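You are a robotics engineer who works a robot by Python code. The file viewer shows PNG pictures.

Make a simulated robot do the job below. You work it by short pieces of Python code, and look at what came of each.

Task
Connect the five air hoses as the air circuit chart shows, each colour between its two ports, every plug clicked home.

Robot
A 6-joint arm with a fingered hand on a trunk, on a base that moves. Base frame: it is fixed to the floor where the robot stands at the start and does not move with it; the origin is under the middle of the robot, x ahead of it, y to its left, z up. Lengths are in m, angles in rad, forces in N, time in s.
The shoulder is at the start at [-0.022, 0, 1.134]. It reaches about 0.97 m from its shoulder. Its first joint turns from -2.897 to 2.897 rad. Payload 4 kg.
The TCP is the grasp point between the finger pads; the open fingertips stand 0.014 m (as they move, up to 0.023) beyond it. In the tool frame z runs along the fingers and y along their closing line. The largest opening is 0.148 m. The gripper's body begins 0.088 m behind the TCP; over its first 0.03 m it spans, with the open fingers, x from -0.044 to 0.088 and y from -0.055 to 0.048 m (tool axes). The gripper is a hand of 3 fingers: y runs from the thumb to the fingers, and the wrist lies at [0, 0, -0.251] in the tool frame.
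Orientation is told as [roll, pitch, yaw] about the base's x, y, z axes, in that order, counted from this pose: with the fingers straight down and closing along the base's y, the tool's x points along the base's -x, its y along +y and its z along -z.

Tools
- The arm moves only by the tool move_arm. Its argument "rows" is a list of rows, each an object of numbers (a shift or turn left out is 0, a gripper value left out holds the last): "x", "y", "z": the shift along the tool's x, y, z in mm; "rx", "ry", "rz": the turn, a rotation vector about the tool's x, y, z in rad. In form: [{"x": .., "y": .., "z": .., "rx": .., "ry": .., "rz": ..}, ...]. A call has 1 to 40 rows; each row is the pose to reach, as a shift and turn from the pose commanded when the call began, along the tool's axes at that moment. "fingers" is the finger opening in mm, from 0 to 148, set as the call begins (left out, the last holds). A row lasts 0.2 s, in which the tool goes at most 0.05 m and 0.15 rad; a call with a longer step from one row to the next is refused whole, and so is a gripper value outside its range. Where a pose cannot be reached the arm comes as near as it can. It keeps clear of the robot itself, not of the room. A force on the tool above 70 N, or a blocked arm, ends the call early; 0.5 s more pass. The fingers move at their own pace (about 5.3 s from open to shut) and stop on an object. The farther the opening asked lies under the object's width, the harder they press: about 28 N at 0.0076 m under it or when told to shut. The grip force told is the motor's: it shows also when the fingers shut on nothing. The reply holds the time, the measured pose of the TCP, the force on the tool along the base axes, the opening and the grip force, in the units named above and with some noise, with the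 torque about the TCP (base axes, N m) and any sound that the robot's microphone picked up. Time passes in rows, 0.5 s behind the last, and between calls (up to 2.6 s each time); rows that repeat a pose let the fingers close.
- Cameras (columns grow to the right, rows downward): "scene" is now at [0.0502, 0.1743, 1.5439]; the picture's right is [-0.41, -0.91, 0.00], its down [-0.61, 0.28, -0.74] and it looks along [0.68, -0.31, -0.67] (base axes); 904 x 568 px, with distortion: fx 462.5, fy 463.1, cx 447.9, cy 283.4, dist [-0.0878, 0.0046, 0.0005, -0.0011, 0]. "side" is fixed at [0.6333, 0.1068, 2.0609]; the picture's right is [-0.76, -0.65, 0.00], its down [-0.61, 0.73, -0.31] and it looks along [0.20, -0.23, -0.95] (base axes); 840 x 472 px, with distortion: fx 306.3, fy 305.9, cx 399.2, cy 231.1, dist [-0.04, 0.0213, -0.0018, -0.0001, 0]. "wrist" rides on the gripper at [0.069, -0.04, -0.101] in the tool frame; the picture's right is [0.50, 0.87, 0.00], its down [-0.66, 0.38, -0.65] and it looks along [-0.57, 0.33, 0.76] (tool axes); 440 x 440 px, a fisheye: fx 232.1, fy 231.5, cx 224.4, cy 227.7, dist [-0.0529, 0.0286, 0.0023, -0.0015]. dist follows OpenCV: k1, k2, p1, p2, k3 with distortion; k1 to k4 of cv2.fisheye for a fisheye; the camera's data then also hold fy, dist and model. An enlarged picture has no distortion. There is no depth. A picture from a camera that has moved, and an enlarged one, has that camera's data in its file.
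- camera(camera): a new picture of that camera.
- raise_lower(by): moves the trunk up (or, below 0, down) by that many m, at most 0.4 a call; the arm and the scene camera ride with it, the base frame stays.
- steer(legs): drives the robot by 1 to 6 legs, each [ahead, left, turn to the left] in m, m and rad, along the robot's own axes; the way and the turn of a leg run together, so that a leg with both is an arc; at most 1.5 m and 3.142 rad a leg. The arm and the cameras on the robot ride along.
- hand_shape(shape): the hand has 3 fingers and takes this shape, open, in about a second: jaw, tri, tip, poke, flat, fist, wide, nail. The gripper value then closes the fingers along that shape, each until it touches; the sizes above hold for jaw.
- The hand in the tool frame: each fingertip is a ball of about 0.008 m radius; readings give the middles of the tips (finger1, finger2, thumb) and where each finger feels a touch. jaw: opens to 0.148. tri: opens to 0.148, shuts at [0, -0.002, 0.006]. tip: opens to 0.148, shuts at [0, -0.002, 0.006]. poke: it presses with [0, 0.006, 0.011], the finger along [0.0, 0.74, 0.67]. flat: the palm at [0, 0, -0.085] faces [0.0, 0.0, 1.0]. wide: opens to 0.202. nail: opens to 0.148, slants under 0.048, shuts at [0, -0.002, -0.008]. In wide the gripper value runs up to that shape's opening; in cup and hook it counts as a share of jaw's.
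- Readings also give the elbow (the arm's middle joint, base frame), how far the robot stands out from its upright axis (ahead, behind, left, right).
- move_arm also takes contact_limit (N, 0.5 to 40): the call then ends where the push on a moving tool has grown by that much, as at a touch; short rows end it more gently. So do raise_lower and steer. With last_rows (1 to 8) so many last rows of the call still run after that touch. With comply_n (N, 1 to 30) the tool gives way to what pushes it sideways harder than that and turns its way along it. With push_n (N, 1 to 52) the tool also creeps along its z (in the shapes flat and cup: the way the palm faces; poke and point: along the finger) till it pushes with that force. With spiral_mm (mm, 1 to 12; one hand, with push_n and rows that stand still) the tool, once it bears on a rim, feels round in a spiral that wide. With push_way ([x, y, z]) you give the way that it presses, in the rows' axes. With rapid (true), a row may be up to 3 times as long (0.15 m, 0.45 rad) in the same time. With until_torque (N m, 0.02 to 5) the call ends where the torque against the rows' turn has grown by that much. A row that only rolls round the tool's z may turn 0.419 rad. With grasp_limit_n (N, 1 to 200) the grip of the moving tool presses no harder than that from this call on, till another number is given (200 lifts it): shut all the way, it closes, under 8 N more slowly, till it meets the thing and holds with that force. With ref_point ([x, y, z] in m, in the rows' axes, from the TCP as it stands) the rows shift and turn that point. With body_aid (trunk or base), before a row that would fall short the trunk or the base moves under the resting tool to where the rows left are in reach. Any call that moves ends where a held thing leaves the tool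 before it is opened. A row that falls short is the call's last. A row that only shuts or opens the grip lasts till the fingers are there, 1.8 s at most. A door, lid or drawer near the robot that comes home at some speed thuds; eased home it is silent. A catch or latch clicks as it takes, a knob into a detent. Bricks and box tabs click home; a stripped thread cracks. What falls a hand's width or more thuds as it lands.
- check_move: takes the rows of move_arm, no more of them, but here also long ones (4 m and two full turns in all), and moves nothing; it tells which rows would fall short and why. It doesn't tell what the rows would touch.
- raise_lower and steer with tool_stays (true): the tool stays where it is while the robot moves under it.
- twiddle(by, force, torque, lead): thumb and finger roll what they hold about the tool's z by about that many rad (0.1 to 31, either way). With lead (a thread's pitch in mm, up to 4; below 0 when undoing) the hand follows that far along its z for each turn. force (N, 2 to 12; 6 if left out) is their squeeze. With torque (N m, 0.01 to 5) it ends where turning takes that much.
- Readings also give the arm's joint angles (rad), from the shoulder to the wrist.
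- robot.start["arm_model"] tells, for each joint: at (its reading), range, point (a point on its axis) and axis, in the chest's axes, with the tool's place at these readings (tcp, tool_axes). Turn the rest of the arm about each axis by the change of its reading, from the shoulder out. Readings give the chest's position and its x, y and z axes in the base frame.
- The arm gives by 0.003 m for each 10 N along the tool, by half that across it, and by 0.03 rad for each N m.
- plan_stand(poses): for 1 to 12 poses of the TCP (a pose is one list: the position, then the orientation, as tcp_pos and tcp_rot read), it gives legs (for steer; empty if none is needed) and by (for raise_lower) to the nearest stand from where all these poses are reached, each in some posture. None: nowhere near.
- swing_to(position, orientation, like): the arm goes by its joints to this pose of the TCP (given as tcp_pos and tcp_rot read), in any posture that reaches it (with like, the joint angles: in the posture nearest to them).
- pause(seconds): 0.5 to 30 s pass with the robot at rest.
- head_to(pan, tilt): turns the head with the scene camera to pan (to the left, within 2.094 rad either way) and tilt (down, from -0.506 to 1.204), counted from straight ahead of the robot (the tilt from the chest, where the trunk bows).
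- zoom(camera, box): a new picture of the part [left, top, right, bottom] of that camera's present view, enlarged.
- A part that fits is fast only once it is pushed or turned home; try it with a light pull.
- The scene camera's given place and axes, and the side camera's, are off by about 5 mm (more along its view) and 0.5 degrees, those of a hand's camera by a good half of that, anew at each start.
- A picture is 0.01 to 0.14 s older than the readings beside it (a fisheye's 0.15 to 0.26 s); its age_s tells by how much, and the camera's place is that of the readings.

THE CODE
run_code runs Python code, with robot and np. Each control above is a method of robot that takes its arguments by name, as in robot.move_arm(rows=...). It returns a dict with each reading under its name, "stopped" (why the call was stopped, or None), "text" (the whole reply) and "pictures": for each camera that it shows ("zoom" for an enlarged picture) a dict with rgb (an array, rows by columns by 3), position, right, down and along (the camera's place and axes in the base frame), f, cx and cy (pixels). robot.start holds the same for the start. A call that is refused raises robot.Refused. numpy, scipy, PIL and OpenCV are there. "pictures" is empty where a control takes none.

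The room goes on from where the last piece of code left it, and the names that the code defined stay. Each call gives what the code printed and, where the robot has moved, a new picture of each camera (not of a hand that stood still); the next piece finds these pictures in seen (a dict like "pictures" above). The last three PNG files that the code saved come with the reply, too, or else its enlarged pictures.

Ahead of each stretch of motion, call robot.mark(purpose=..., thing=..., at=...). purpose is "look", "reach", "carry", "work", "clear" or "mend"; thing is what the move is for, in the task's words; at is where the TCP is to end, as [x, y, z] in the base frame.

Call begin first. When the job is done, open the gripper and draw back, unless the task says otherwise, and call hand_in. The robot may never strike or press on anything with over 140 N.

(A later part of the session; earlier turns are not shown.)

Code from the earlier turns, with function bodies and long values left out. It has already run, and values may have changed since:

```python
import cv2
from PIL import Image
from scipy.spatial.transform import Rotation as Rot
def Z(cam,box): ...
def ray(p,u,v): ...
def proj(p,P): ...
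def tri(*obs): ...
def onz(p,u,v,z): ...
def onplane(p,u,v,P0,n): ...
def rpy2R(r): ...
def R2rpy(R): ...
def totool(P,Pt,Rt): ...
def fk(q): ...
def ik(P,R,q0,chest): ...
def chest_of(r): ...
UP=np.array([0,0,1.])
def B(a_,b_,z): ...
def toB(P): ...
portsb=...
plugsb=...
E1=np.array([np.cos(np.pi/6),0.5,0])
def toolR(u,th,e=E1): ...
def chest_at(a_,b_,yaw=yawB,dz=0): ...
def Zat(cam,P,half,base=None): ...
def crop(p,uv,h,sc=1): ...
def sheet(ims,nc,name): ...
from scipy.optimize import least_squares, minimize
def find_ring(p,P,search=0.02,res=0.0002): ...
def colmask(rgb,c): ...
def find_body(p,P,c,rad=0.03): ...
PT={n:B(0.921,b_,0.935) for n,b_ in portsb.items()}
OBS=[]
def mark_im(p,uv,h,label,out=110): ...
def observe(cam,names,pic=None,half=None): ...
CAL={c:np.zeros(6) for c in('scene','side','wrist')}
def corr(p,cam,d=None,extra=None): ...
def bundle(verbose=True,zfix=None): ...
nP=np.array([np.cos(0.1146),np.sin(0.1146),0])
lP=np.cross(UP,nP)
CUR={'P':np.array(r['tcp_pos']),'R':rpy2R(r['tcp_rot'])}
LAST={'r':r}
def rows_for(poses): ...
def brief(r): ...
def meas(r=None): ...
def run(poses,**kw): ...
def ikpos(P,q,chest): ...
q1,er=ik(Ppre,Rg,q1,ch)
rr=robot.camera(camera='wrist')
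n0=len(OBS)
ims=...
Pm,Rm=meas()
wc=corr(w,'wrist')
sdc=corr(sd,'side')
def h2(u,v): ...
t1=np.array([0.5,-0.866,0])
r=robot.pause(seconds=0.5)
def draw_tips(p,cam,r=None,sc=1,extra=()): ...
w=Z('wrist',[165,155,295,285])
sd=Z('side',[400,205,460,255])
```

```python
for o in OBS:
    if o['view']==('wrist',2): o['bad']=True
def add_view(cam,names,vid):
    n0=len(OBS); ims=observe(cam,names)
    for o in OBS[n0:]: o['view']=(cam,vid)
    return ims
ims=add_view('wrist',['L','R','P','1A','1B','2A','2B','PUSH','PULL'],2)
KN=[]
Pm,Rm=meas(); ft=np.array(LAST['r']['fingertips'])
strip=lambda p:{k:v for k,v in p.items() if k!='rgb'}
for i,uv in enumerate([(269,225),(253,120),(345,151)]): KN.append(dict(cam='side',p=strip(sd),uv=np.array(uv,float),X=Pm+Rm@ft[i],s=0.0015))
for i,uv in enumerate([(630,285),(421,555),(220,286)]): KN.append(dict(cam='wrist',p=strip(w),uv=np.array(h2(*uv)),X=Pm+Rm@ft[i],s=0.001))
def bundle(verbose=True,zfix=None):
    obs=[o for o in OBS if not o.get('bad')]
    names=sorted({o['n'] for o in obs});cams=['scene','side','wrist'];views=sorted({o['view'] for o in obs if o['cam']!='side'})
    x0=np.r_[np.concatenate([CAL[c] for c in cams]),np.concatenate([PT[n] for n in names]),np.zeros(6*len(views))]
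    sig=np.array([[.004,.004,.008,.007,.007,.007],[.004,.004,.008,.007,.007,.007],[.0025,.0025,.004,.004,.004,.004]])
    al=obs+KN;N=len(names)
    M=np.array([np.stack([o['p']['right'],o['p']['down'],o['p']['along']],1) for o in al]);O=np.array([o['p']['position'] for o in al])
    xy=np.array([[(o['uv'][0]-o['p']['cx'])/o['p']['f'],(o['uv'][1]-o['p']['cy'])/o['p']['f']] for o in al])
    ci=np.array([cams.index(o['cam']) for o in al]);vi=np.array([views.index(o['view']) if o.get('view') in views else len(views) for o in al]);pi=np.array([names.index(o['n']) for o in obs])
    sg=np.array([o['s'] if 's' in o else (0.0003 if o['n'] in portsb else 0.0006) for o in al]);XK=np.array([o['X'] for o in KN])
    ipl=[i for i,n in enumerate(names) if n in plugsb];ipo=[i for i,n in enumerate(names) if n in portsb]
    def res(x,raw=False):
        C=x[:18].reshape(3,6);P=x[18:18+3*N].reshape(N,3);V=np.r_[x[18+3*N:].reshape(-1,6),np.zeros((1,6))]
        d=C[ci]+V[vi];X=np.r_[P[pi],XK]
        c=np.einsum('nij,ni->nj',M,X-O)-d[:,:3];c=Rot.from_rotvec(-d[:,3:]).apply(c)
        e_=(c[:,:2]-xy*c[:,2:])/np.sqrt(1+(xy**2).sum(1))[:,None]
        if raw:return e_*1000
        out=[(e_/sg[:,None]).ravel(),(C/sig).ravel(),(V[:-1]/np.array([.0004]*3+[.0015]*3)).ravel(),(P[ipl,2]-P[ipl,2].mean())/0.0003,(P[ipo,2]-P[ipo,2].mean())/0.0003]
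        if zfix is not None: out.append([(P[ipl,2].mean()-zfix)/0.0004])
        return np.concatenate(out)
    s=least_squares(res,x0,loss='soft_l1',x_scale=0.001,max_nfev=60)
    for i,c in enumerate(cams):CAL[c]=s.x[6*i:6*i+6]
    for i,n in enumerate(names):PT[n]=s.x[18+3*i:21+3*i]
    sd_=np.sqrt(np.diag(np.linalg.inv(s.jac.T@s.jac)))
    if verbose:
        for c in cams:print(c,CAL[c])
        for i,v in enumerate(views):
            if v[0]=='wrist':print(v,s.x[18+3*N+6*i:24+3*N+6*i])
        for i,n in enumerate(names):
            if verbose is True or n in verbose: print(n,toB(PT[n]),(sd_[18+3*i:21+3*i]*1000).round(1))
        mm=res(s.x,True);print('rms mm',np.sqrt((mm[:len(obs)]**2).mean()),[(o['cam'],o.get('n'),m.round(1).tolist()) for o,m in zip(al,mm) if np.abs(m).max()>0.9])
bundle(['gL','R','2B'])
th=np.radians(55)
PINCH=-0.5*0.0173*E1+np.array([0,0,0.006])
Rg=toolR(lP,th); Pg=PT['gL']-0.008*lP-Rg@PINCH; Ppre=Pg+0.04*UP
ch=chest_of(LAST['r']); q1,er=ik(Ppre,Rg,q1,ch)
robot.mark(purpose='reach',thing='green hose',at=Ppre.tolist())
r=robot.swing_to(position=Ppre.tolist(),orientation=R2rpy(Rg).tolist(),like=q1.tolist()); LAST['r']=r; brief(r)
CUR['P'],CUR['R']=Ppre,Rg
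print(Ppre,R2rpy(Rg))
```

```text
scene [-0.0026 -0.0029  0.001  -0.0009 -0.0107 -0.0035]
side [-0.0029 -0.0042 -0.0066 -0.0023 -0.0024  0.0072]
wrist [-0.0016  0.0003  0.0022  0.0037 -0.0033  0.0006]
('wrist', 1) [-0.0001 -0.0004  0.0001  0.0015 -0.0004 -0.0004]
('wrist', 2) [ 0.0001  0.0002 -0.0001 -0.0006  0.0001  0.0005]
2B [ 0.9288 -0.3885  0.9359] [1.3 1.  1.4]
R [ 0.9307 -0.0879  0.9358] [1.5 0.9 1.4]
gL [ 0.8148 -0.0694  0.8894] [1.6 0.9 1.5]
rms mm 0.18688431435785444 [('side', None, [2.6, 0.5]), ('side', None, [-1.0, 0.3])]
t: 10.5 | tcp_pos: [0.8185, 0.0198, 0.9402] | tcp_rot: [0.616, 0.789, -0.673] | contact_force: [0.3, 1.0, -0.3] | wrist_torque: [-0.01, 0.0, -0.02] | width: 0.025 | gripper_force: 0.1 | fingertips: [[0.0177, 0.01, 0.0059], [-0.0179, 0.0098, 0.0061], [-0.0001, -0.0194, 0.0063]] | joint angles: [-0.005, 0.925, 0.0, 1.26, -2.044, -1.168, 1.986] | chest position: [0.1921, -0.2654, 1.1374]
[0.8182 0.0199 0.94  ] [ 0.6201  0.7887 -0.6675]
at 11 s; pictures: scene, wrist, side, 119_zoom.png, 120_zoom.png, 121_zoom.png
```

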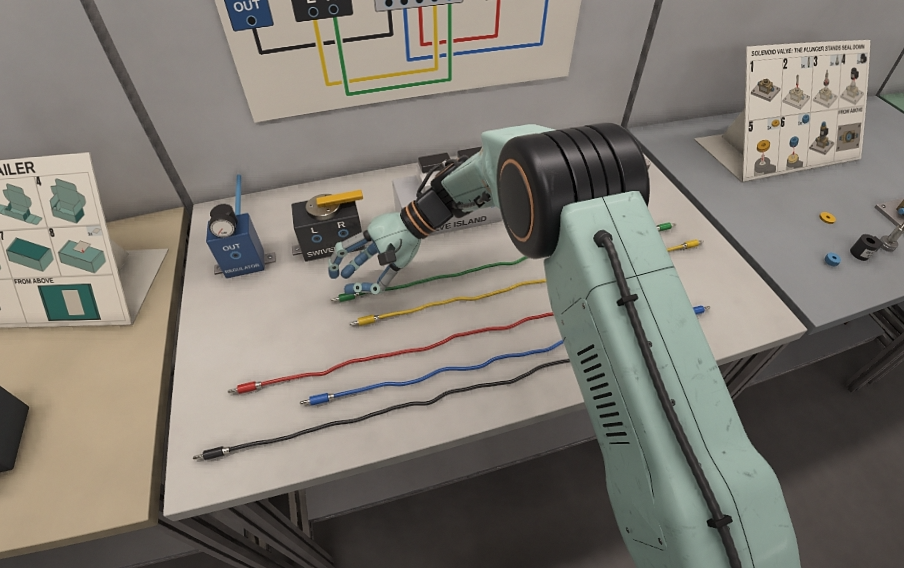

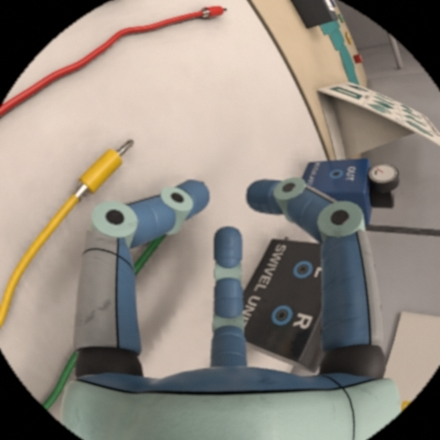

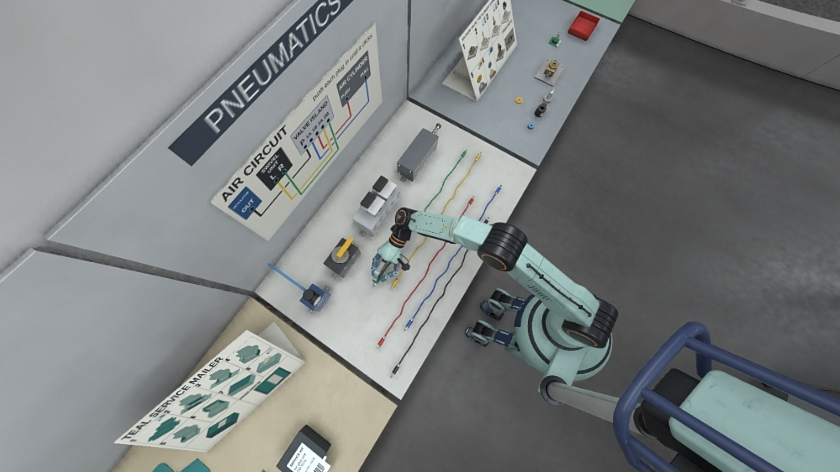

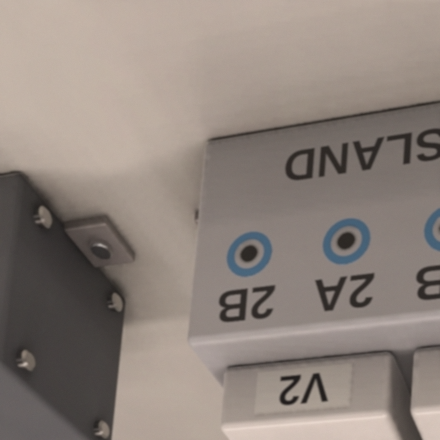

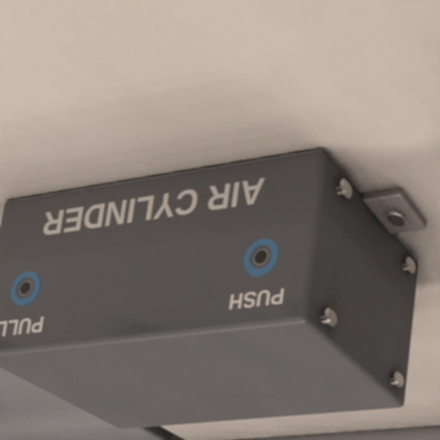

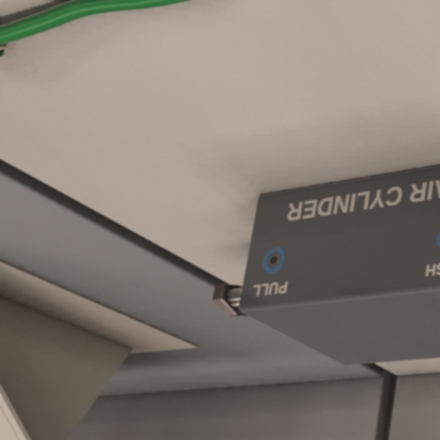

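```python
ims=add_view('wrist',['L','R','OUT','yL','rL'],3)+add_view('scene',['L','OUT','rL','kL','bR','bL'],3)
sheet(ims,11,'sheet.png')
bundle(['gL','R','2B','yL'])
s1=Zat('scene',PT['gL']+0.03*UP,70); draw_tips(s1,'scene',extra=[PT['gL'],PT['gL']+0.03*lP]).save('s.png')
sd=Zat('side',PT['gL']+0.03*UP,55); draw_tips(sd,'side',extra=[PT['gL'],PT['gL']+0.03*lP]).save('sd.png')
```

```text
scene [-0.0022 -0.0016  0.0017 -0.0005 -0.0106 -0.0041]
side [-0.0032 -0.0033 -0.0062 -0.0015 -0.002   0.0063]
wrist [-0.0017 -0.0004  0.0026  0.0047 -0.0028 -0.0001]
('wrist', 1) [-0.0001 -0.0004  0.0001  0.0015 -0.0009 -0.0002]
('wrist', 2) [-0.      0.0001 -0.0001 -0.0001 -0.      0.0002]
('wrist', 3) [ 0.0002 -0.0001 -0.0001  0.0001  0.0006 -0.    ]
2B [ 0.9292 -0.3892  0.9344] [1.1 0.7 0.8]
R [ 0.9308 -0.0882  0.9342] [1.  0.7 0.8]
gL [ 0.8148 -0.0698  0.8878] [1.  0.7 1. ]
yL [ 0.7531 -0.0949  0.8878] [0.9 0.7 1. ]
rms mm 0.26399646017051037 [('wrist', 'rL', [-1.0, -0.1]), ('scene', 'bR', [-2.1, 0.2]), ('side', None, [2.6, 0.4]), ('side', None, [-1.0, 0.2]), ('wrist', None, [-0.0, 0.9]), ('wrist', None, [0.3, 1.3])]
at 11 s; pictures: sheet.png, s.png, sd.png
```

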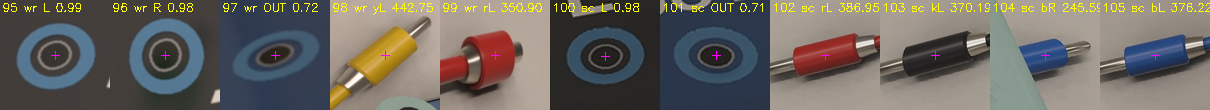

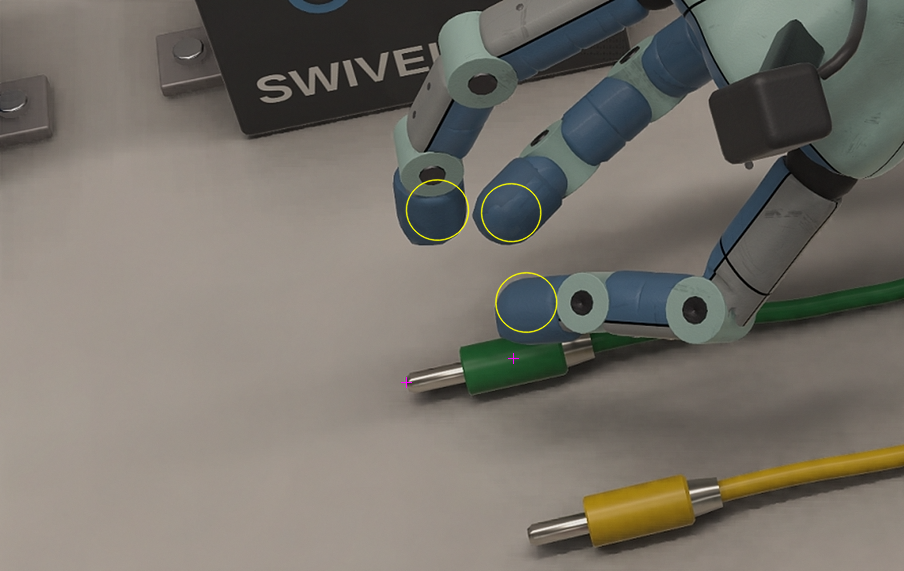

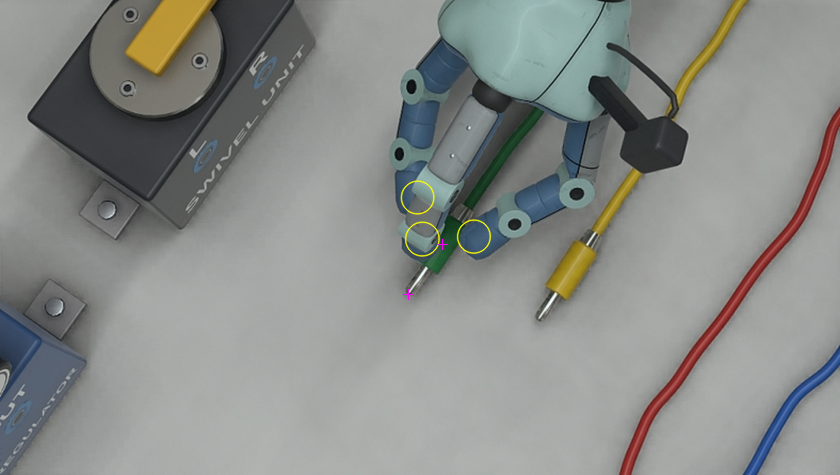

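```python
OBS[104]['bad']=True;OBS[99]['bad']=True
Pm,Rm=meas(); ft=np.array(LAST['r']['fingertips'])
for i,uv in enumerate([(431,213),(506,213),(526,309)]): KN.append(dict(cam='scene',p=strip(s1),uv=np.array(uv,float),X=Pm+Rm@ft[i],s=0.0015))
KN.append(dict(cam='side',p=strip(sd),uv=np.array([477.,241]),X=Pm+Rm@ft[2],s=0.0015))
bundle(['gL','R'])
MID_OPEN=np.array([-0.009,-0.0048,0.0062])
T=PT['gL']-0.009*lP+0.001*UP
Pg=T-Rg@MID_OPEN
robot.mark(purpose='reach',thing='green hose',at=Pg.tolist())
P0=CUR['P']
poses=[(np.r_[Pg[:2],Pg[2]+h],Rg) for h in (0.03,0.02,0.012,0.007,0.004,0.003,0.002,0.001,0.0,-0.001,-0.002,-0.003)]
r=run(poses,contact_limit=3)
Pm,Rm=meas(); print([toB(Pm+Rm@np.array(t)) for t in r['fingertips']])
w=Z('wrist',[150,140,310,300]); draw_tips(w,'wrist',sc=2).save('w.png')
s1=Zat('scene',PT['gL'],70); draw_tips(s1,'scene',extra=[PT['gL'],PT['gL']+0.03*lP]).save('s.png')
```

```text
scene [-0.0023 -0.0023  0.0017 -0.0006 -0.01   -0.0042]
side [-0.0031 -0.0032 -0.006  -0.0011 -0.0023  0.0066]
wrist [-0.0017 -0.0003  0.0028  0.004  -0.003   0.0001]
('wrist', 1) [-0.0002 -0.0004  0.0001  0.0017 -0.0012 -0.0004]
('wrist', 2) [-0.0001  0.     -0.0001  0.     -0.0001  0.0001]
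('wrist', 3) [ 0.0003 -0.     -0.0001 -0.0003  0.0009  0.0003]
R [ 0.9312 -0.0884  0.9343] [0.9 0.6 0.8]
gL [ 0.8152 -0.0699  0.8879] [1.  0.7 1. ]
rms mm 0.1904497277683678 [('side', None, [2.7, 0.6]), ('side', None, [-0.9, 0.4]), ('wrist', None, [0.3, 1.2]), ('scene', None, [1.2, -0.3]), ('scene', None, [0.9, 0.4]), ('scene', None, [-0.4, -1.3]), ('side', None, [-1.5, -2.0])]
t: 13.9 | tcp_pos: [0.817, 0.0187, 0.8999] | tcp_rot: [0.617, 0.79, -0.672] | contact_force: [0.3, -0.1, 0.9] | wrist_torque: [-0.01, 0.02, 0.0] | width: 0.0259 | gripper_force: 0.0 | fingertips: [[0.0177, 0.01, 0.0059], [-0.0173, 0.0103, 0.006], [0.0004, -0.02, 0.0046]] | touch: [-, -, [-0.005, -0.0215, 0.0145]] | joint angles: [-0.003, 0.998, 0.0, 1.239, -2.023, -1.145, 1.936] | joints allow a turn about the tool's z of: [1.047, -4.887] | chest position: [0.1921, -0.2655, 1.1374] | stopped in row 12: the force on the tool changed by as much as was asked; the commanded pose now lies on the row's line, as far along as the tool got
  err mm [-1.3405 -0.2804  2.0794] rot [-0.0009  0.0024 -0.0023]
[array([ 0.8134, -0.0619,  0.9132]), array([ 0.831 , -0.0793,  0.8884]), array([ 0.7959, -0.0801,  0.8894])]
at 14 s; pictures: scene, wrist, side, w.png, s.png
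```

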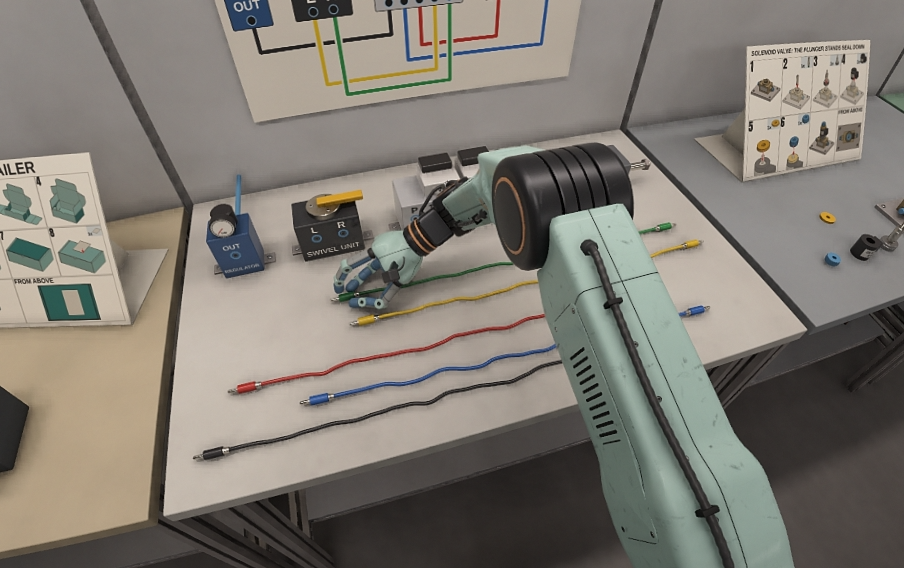

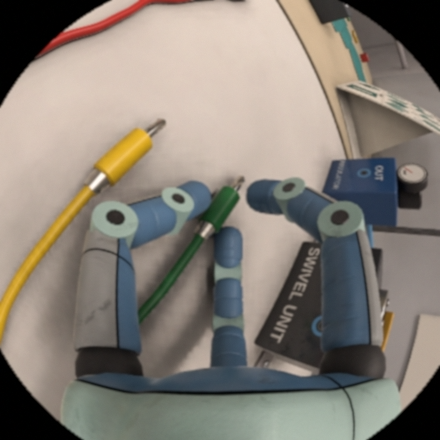

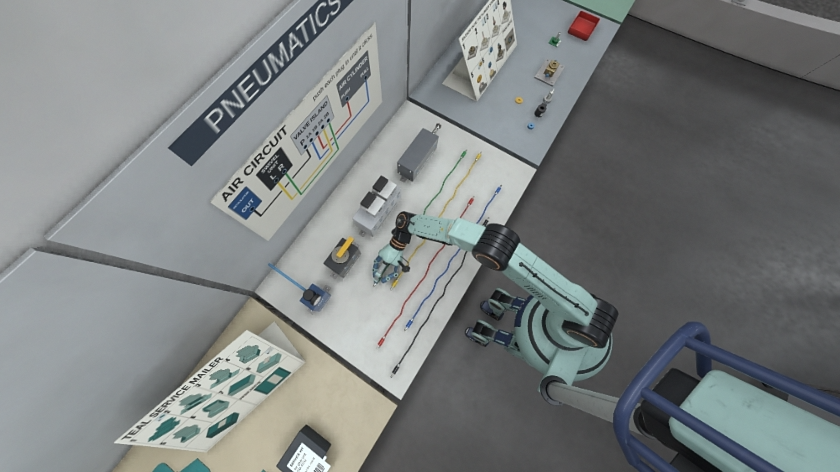

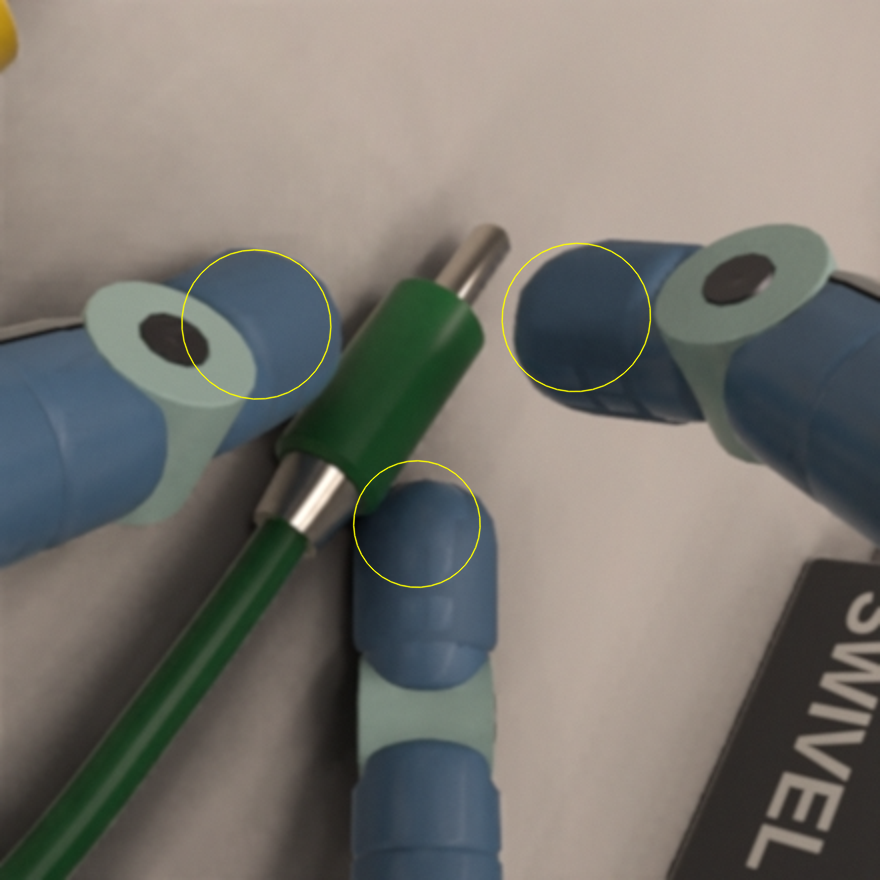

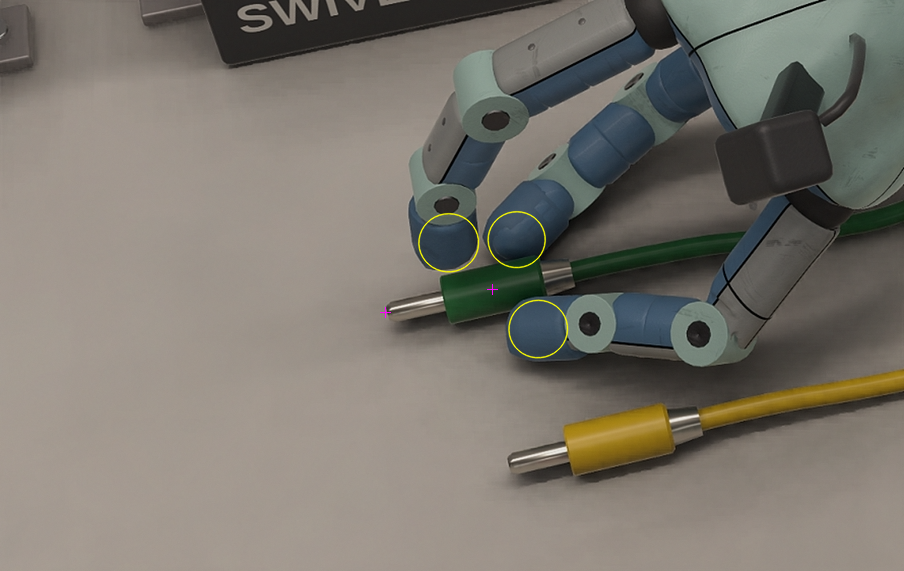

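```python
Pc=CUR['P']+0.001*nP
r=run([(Pc,Rg)]*4,fingers=12.3)
def snap(P=None,cams=('wrist','scene'),extra=()):
    Pm,Rm=meas()
    P=Pm if P is None else P
    out={}
    if 'wrist' in cams:
        out['wrist']=Z('wrist',[160,135,310,285]); draw_tips(out['wrist'],'wrist',sc=2,extra=extra).save('w.png')
    if 'scene' in cams:
        out['scene']=Zat('scene',P,70); draw_tips(out['scene'],'scene',extra=extra).save('s.png')
    if 'side' in cams:
        out['side']=Zat('side',P,50); draw_tips(out['side'],'side',extra=extra).save('sd.png')
    print('tips',[toB(Pm+Rm@np.array(t)) for t in LAST['r']['fingertips']])
    return out
o=snap()
```

```text
t: 15.2 | tcp_pos: [0.8195, 0.0192, 0.9011] | tcp_rot: [0.619, 0.792, -0.67] | contact_force: [0.2, 0.0, 4.3] | mean force: [-0.09, -0.13, 1.34] | wrist_torque: [0.01, 0.01, 0.01] | width: 0.0117 | gripper_force: 6.2 | fingertips: [[0.007, 0.0034, 0.0038], [-0.0061, 0.0081, 0.0039], [0.0004, -0.0103, 0.005]] | touch: [-, [-0.0068, 0.0031, 0.0085], [-0.0049, -0.007, 0.0082]] | joint angles: [-0.003, 1.0, 0.0, 1.232, -2.025, -1.147, 1.939] | joints allow a turn about the tool's z of: [1.047, -4.887] | chest position: [0.1919, -0.2657, 1.1374]
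  err mm [1.5417 0.2041 1.2   ] rot [ 0.0015  0.0031 -0.0017]
tips [array([ 0.8155, -0.0707,  0.9053]), array([ 0.8261, -0.0758,  0.8978]), array([ 0.8069, -0.0768,  0.8943])]
at 15 s; pictures: scene, wrist, side, w.png, s.png
```

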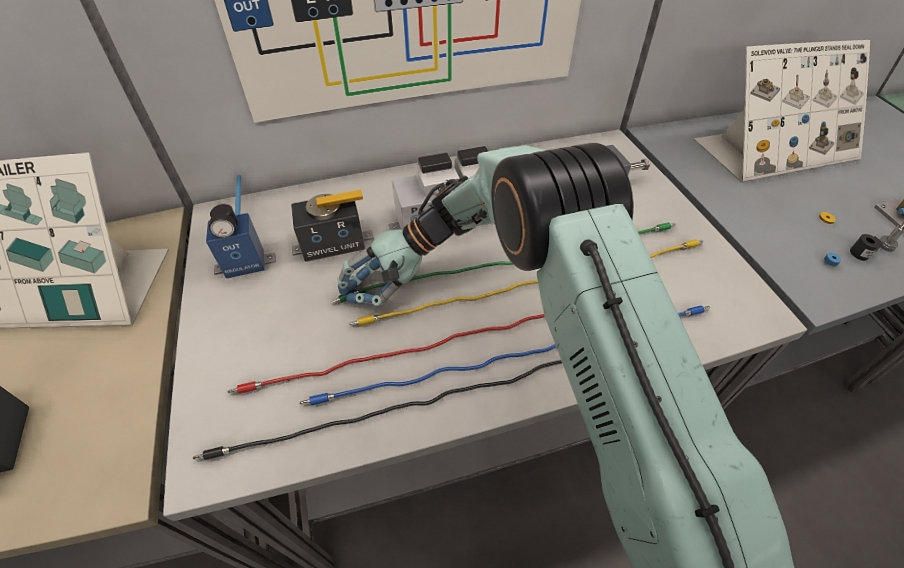

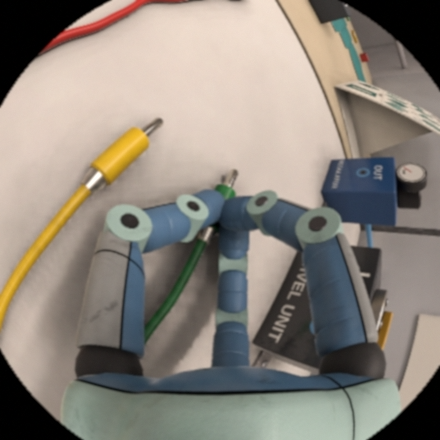

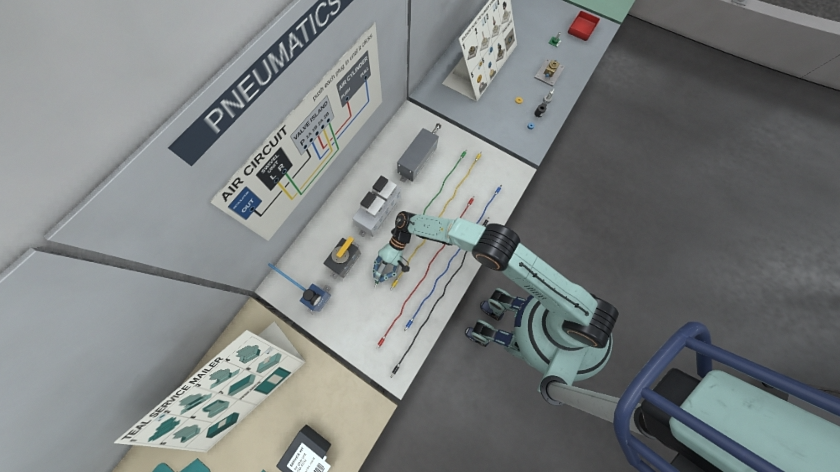

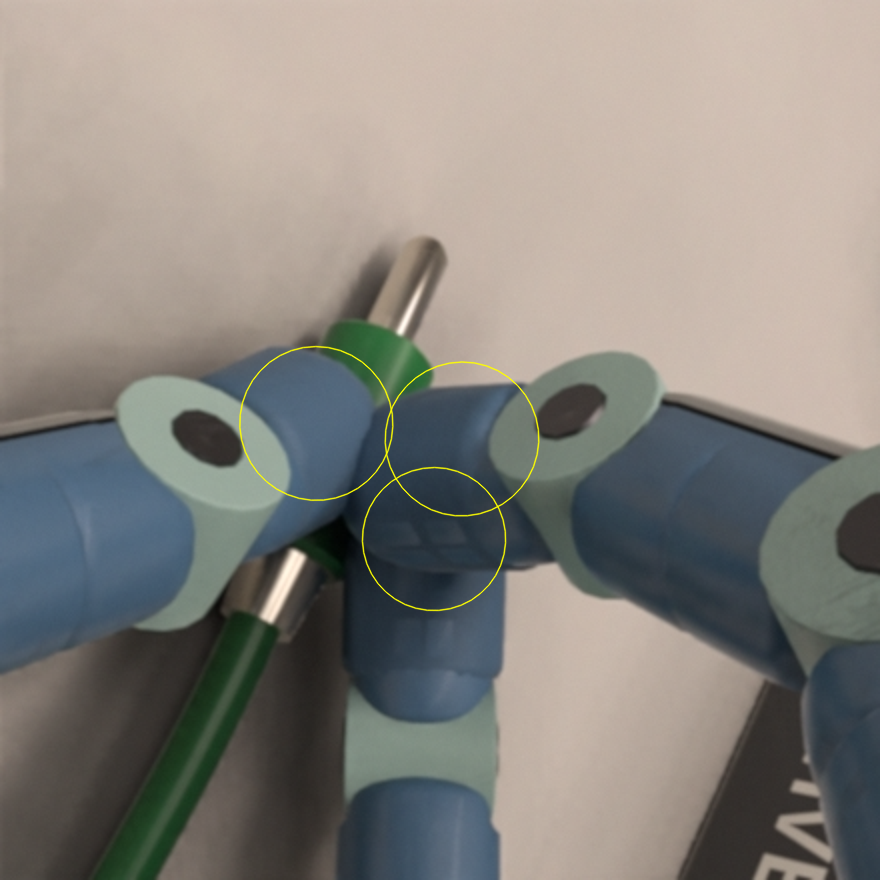

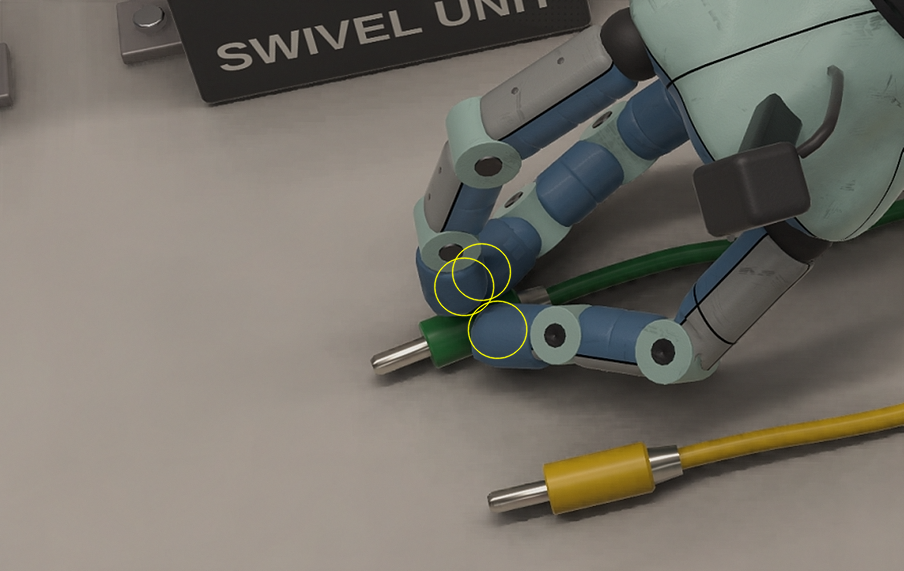

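```python
for i in range(2):
    r=robot.pause(seconds=0.5); LAST['r']=r; brief(r)
o=snap(cams=('wrist','scene','side'))
```

```text
t: 15.8 | tcp_pos: [0.8196, 0.0193, 0.901] | tcp_rot: [0.619, 0.792, -0.67] | contact_force: [0.1, -0.2, 4.0] | mean force: [0.32, -0.02, 3.71] | wrist_torque: [0.03, 0.01, 0.0] | width: 0.0119 | gripper_force: 1.7 | fingertips: [[0.0078, 0.0038, 0.0036], [-0.0061, 0.0081, 0.0039], [-0.0007, -0.011, 0.0038]] | touch: [-, [-0.0083, 0.0024, 0.0095], [-0.005, -0.0086, 0.0076]] | joint angles: [-0.003, 1.0, 0.0, 1.232, -2.025, -1.147, 1.939] | chest position: [0.1919, -0.2656, 1.1374]
t: 16.4 | tcp_pos: [0.8197, 0.0193, 0.9011] | tcp_rot: [0.619, 0.792, -0.67] | contact_force: [0.4, -0.1, 2.6] | mean force: [0.06, -0.5, 3.55] | wrist_torque: [0.03, -0.01, 0.01] | width: 0.0118 | gripper_force: 0.8 | fingertips: [[0.0099, 0.006, 0.0055], [-0.008, 0.0076, 0.0049], [0.0006, -0.0124, 0.0047]] | touch: [-, [-0.0105, 0.0025, 0.0074], [-0.0048, -0.0081, 0.008]] | joint angles: [-0.003, 1.0, 0.0, 1.23, -2.025, -1.147, 1.939] | chest position: [0.192, -0.2656, 1.1374]
tips [array([ 0.8165, -0.067 ,  0.9074]), array([ 0.8268, -0.076 ,  0.8957]), array([ 0.8051, -0.0775,  0.8938])]
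at 16 s; pictures: scene, wrist, side, w.png, s.png, sd.png
```

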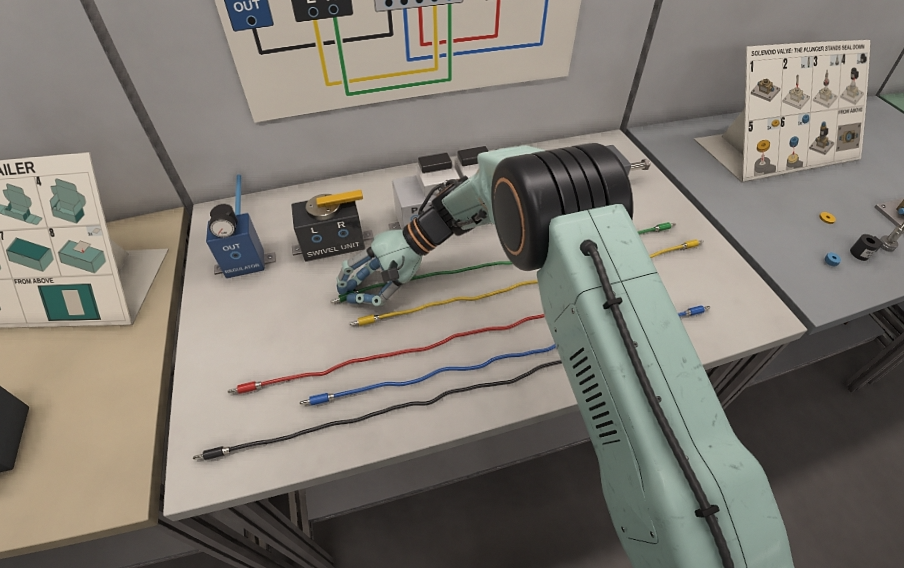

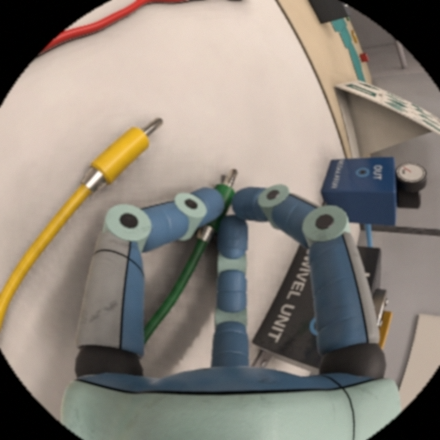

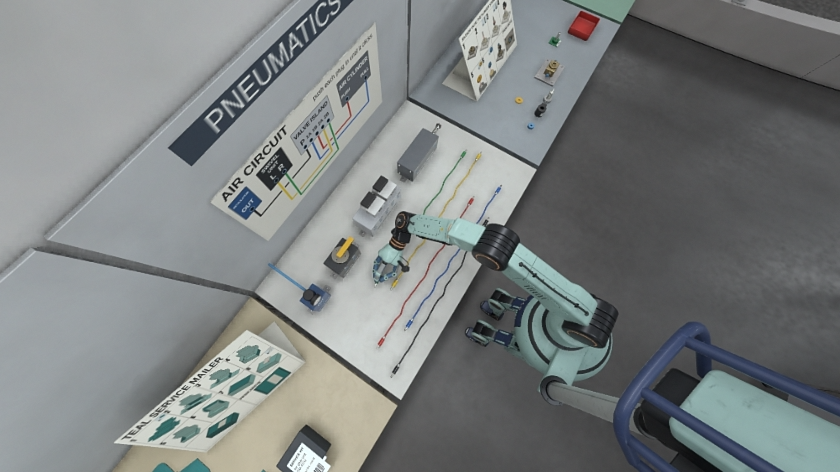

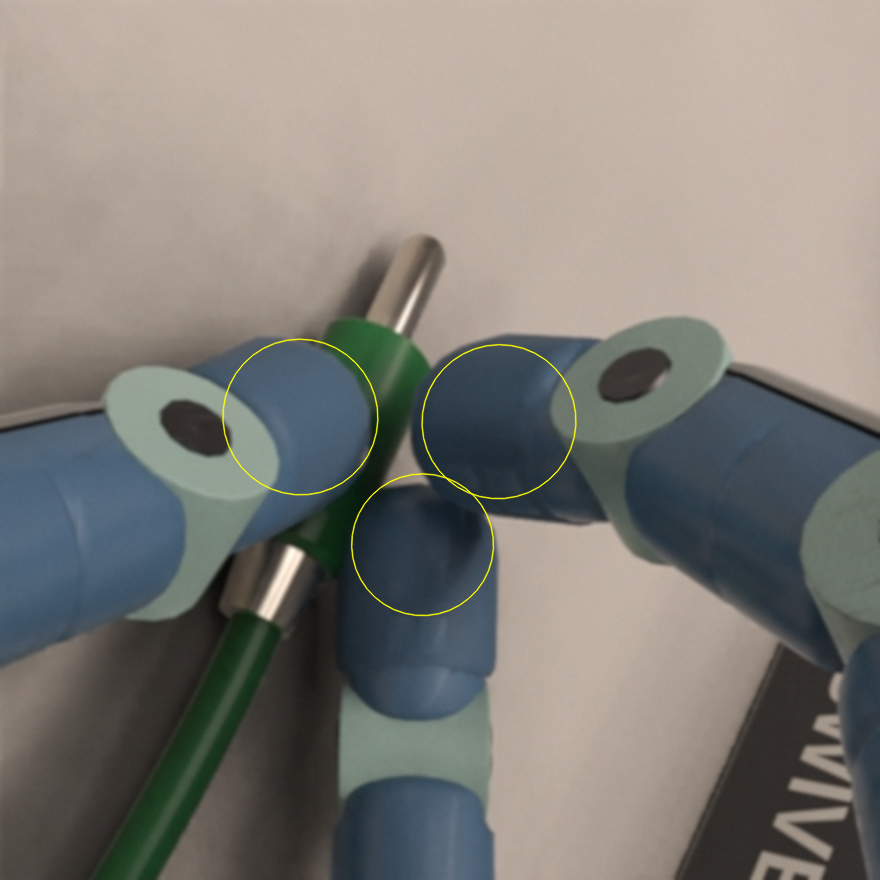

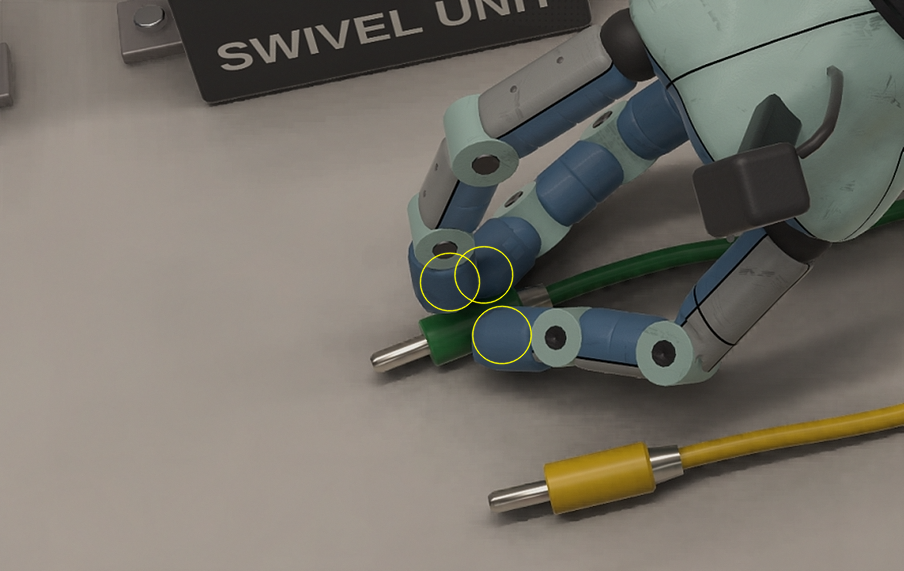

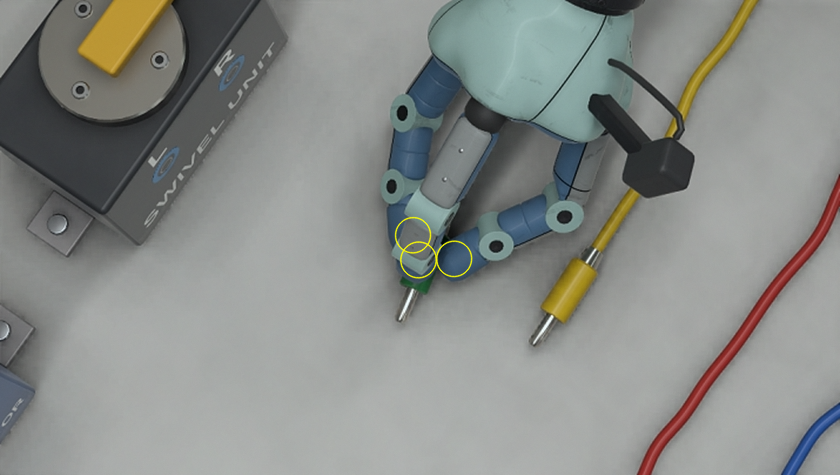

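```python
wc,sc_,dc=corr(o['wrist'],'wrist'),corr(o['scene'],'scene'),corr(o['side'],'side')
X,e_=tri((wc,*h2(429,243)),(sc_,372,366),(dc,399,320));print(toB(X),e_)
X2,e_=tri((wc,*h2(384,347)),(sc_,428,344),(dc,415,289));print(toB(X2),e_)
Pm,Rm=meas()
z1=Zat('scene',Pm,32);Image.fromarray(np.clip(z1['rgb']*1.7,0,255).astype(np.uint8)).save('s.png')
z2=Z('wrist',[195,175,267,247]);Image.fromarray(np.clip(z2['rgb']*1.7,0,255).astype(np.uint8)).resize((880,880),Image.BICUBIC).save('w.png')
```

```text
[ 0.8113 -0.0409  0.885 ] [0.0005, 0.0005, 0.0003]
[ 0.8134 -0.057   0.8864] [0.0003, 0.0004, 0.0003]
at 16 s; pictures: s.png, w.png
```

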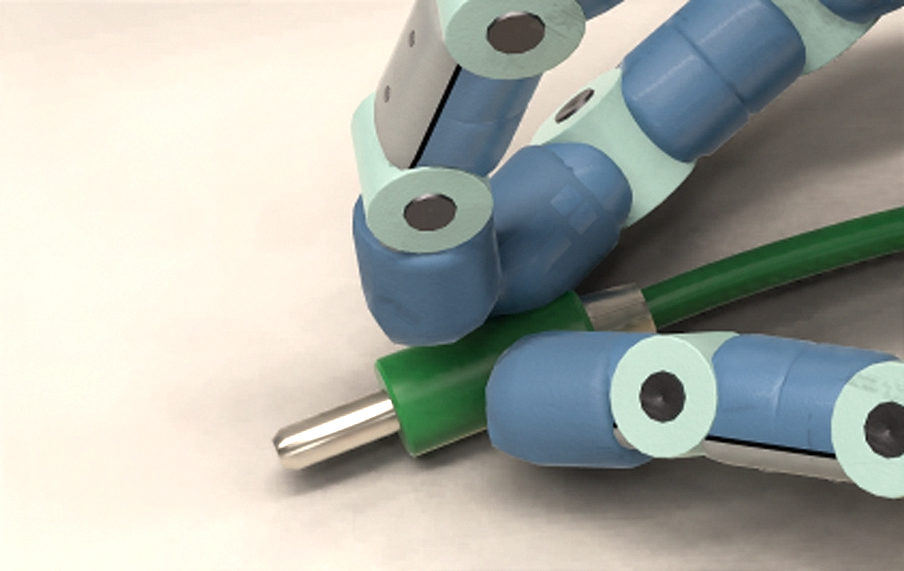

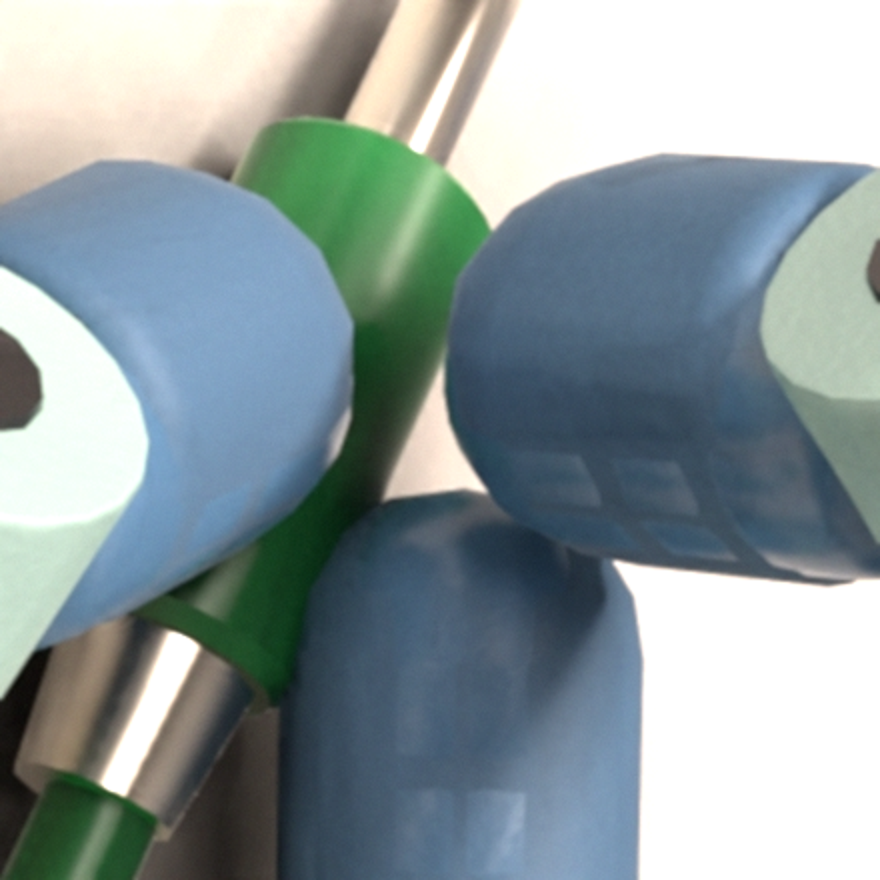

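```python
u_=Rot.from_euler('z',0.06).apply(lP)
Rg=toolR(u_,th)
T=B(0.8160,-0.0795,0.8845)
Pg=T-Rg@MID_OPEN
robot.mark(purpose='mend',thing='green hose',at=Pg.tolist())
P0,R_0=CUR['P'],CUR['R']
def slerp(Ra,Rb,s): return Ra@Rot.from_rotvec(s*Rot.from_matrix(Ra.T@Rb).as_rotvec()).as_matrix()
poses=[(P0+(Pg-P0)*s_,slerp(R_0,Rg,min(1,2*s_+0.3))) for s_ in (0,0.1,0.3,0.55,0.8,1,1)]
r=run(poses,fingers=25)
o=snap()
```

```text
t: 18.3 | tcp_pos: [0.8199, 0.0176, 0.8999] | tcp_rot: [0.621, 0.791, -0.607] | contact_force: [-0.9, -1.4, 9.7] | wrist_torque: [-0.01, 0.14, -0.02] | width: 0.0247 | gripper_force: 0.0 | fingertips: [[0.0167, 0.0093, 0.0063], [-0.0172, 0.0098, 0.0058], [-0.0005, -0.0183, 0.0052]] | touch: [-, [-0.0249, 0.0085, 0.011], [-0.0049, -0.0199, 0.0153]] | joint angles: [-0.003, 1.04, 0.0, 1.147, -2.075, -1.21, 1.96] | joints allow a turn about the tool's z of: [1.047, -4.887] | chest position: [0.1906, -0.2651, 1.1384]
  err mm [ 0.5763 -1.1106  3.4932] rot [ 0.0019  0.0016 -0.0001]
tips [array([ 0.815 , -0.0638,  0.912 ]), array([ 0.8333, -0.0799,  0.8884]), array([ 0.8007, -0.0819,  0.8891])]
at 18 s; pictures: scene, wrist, side, w.png, s.png
```

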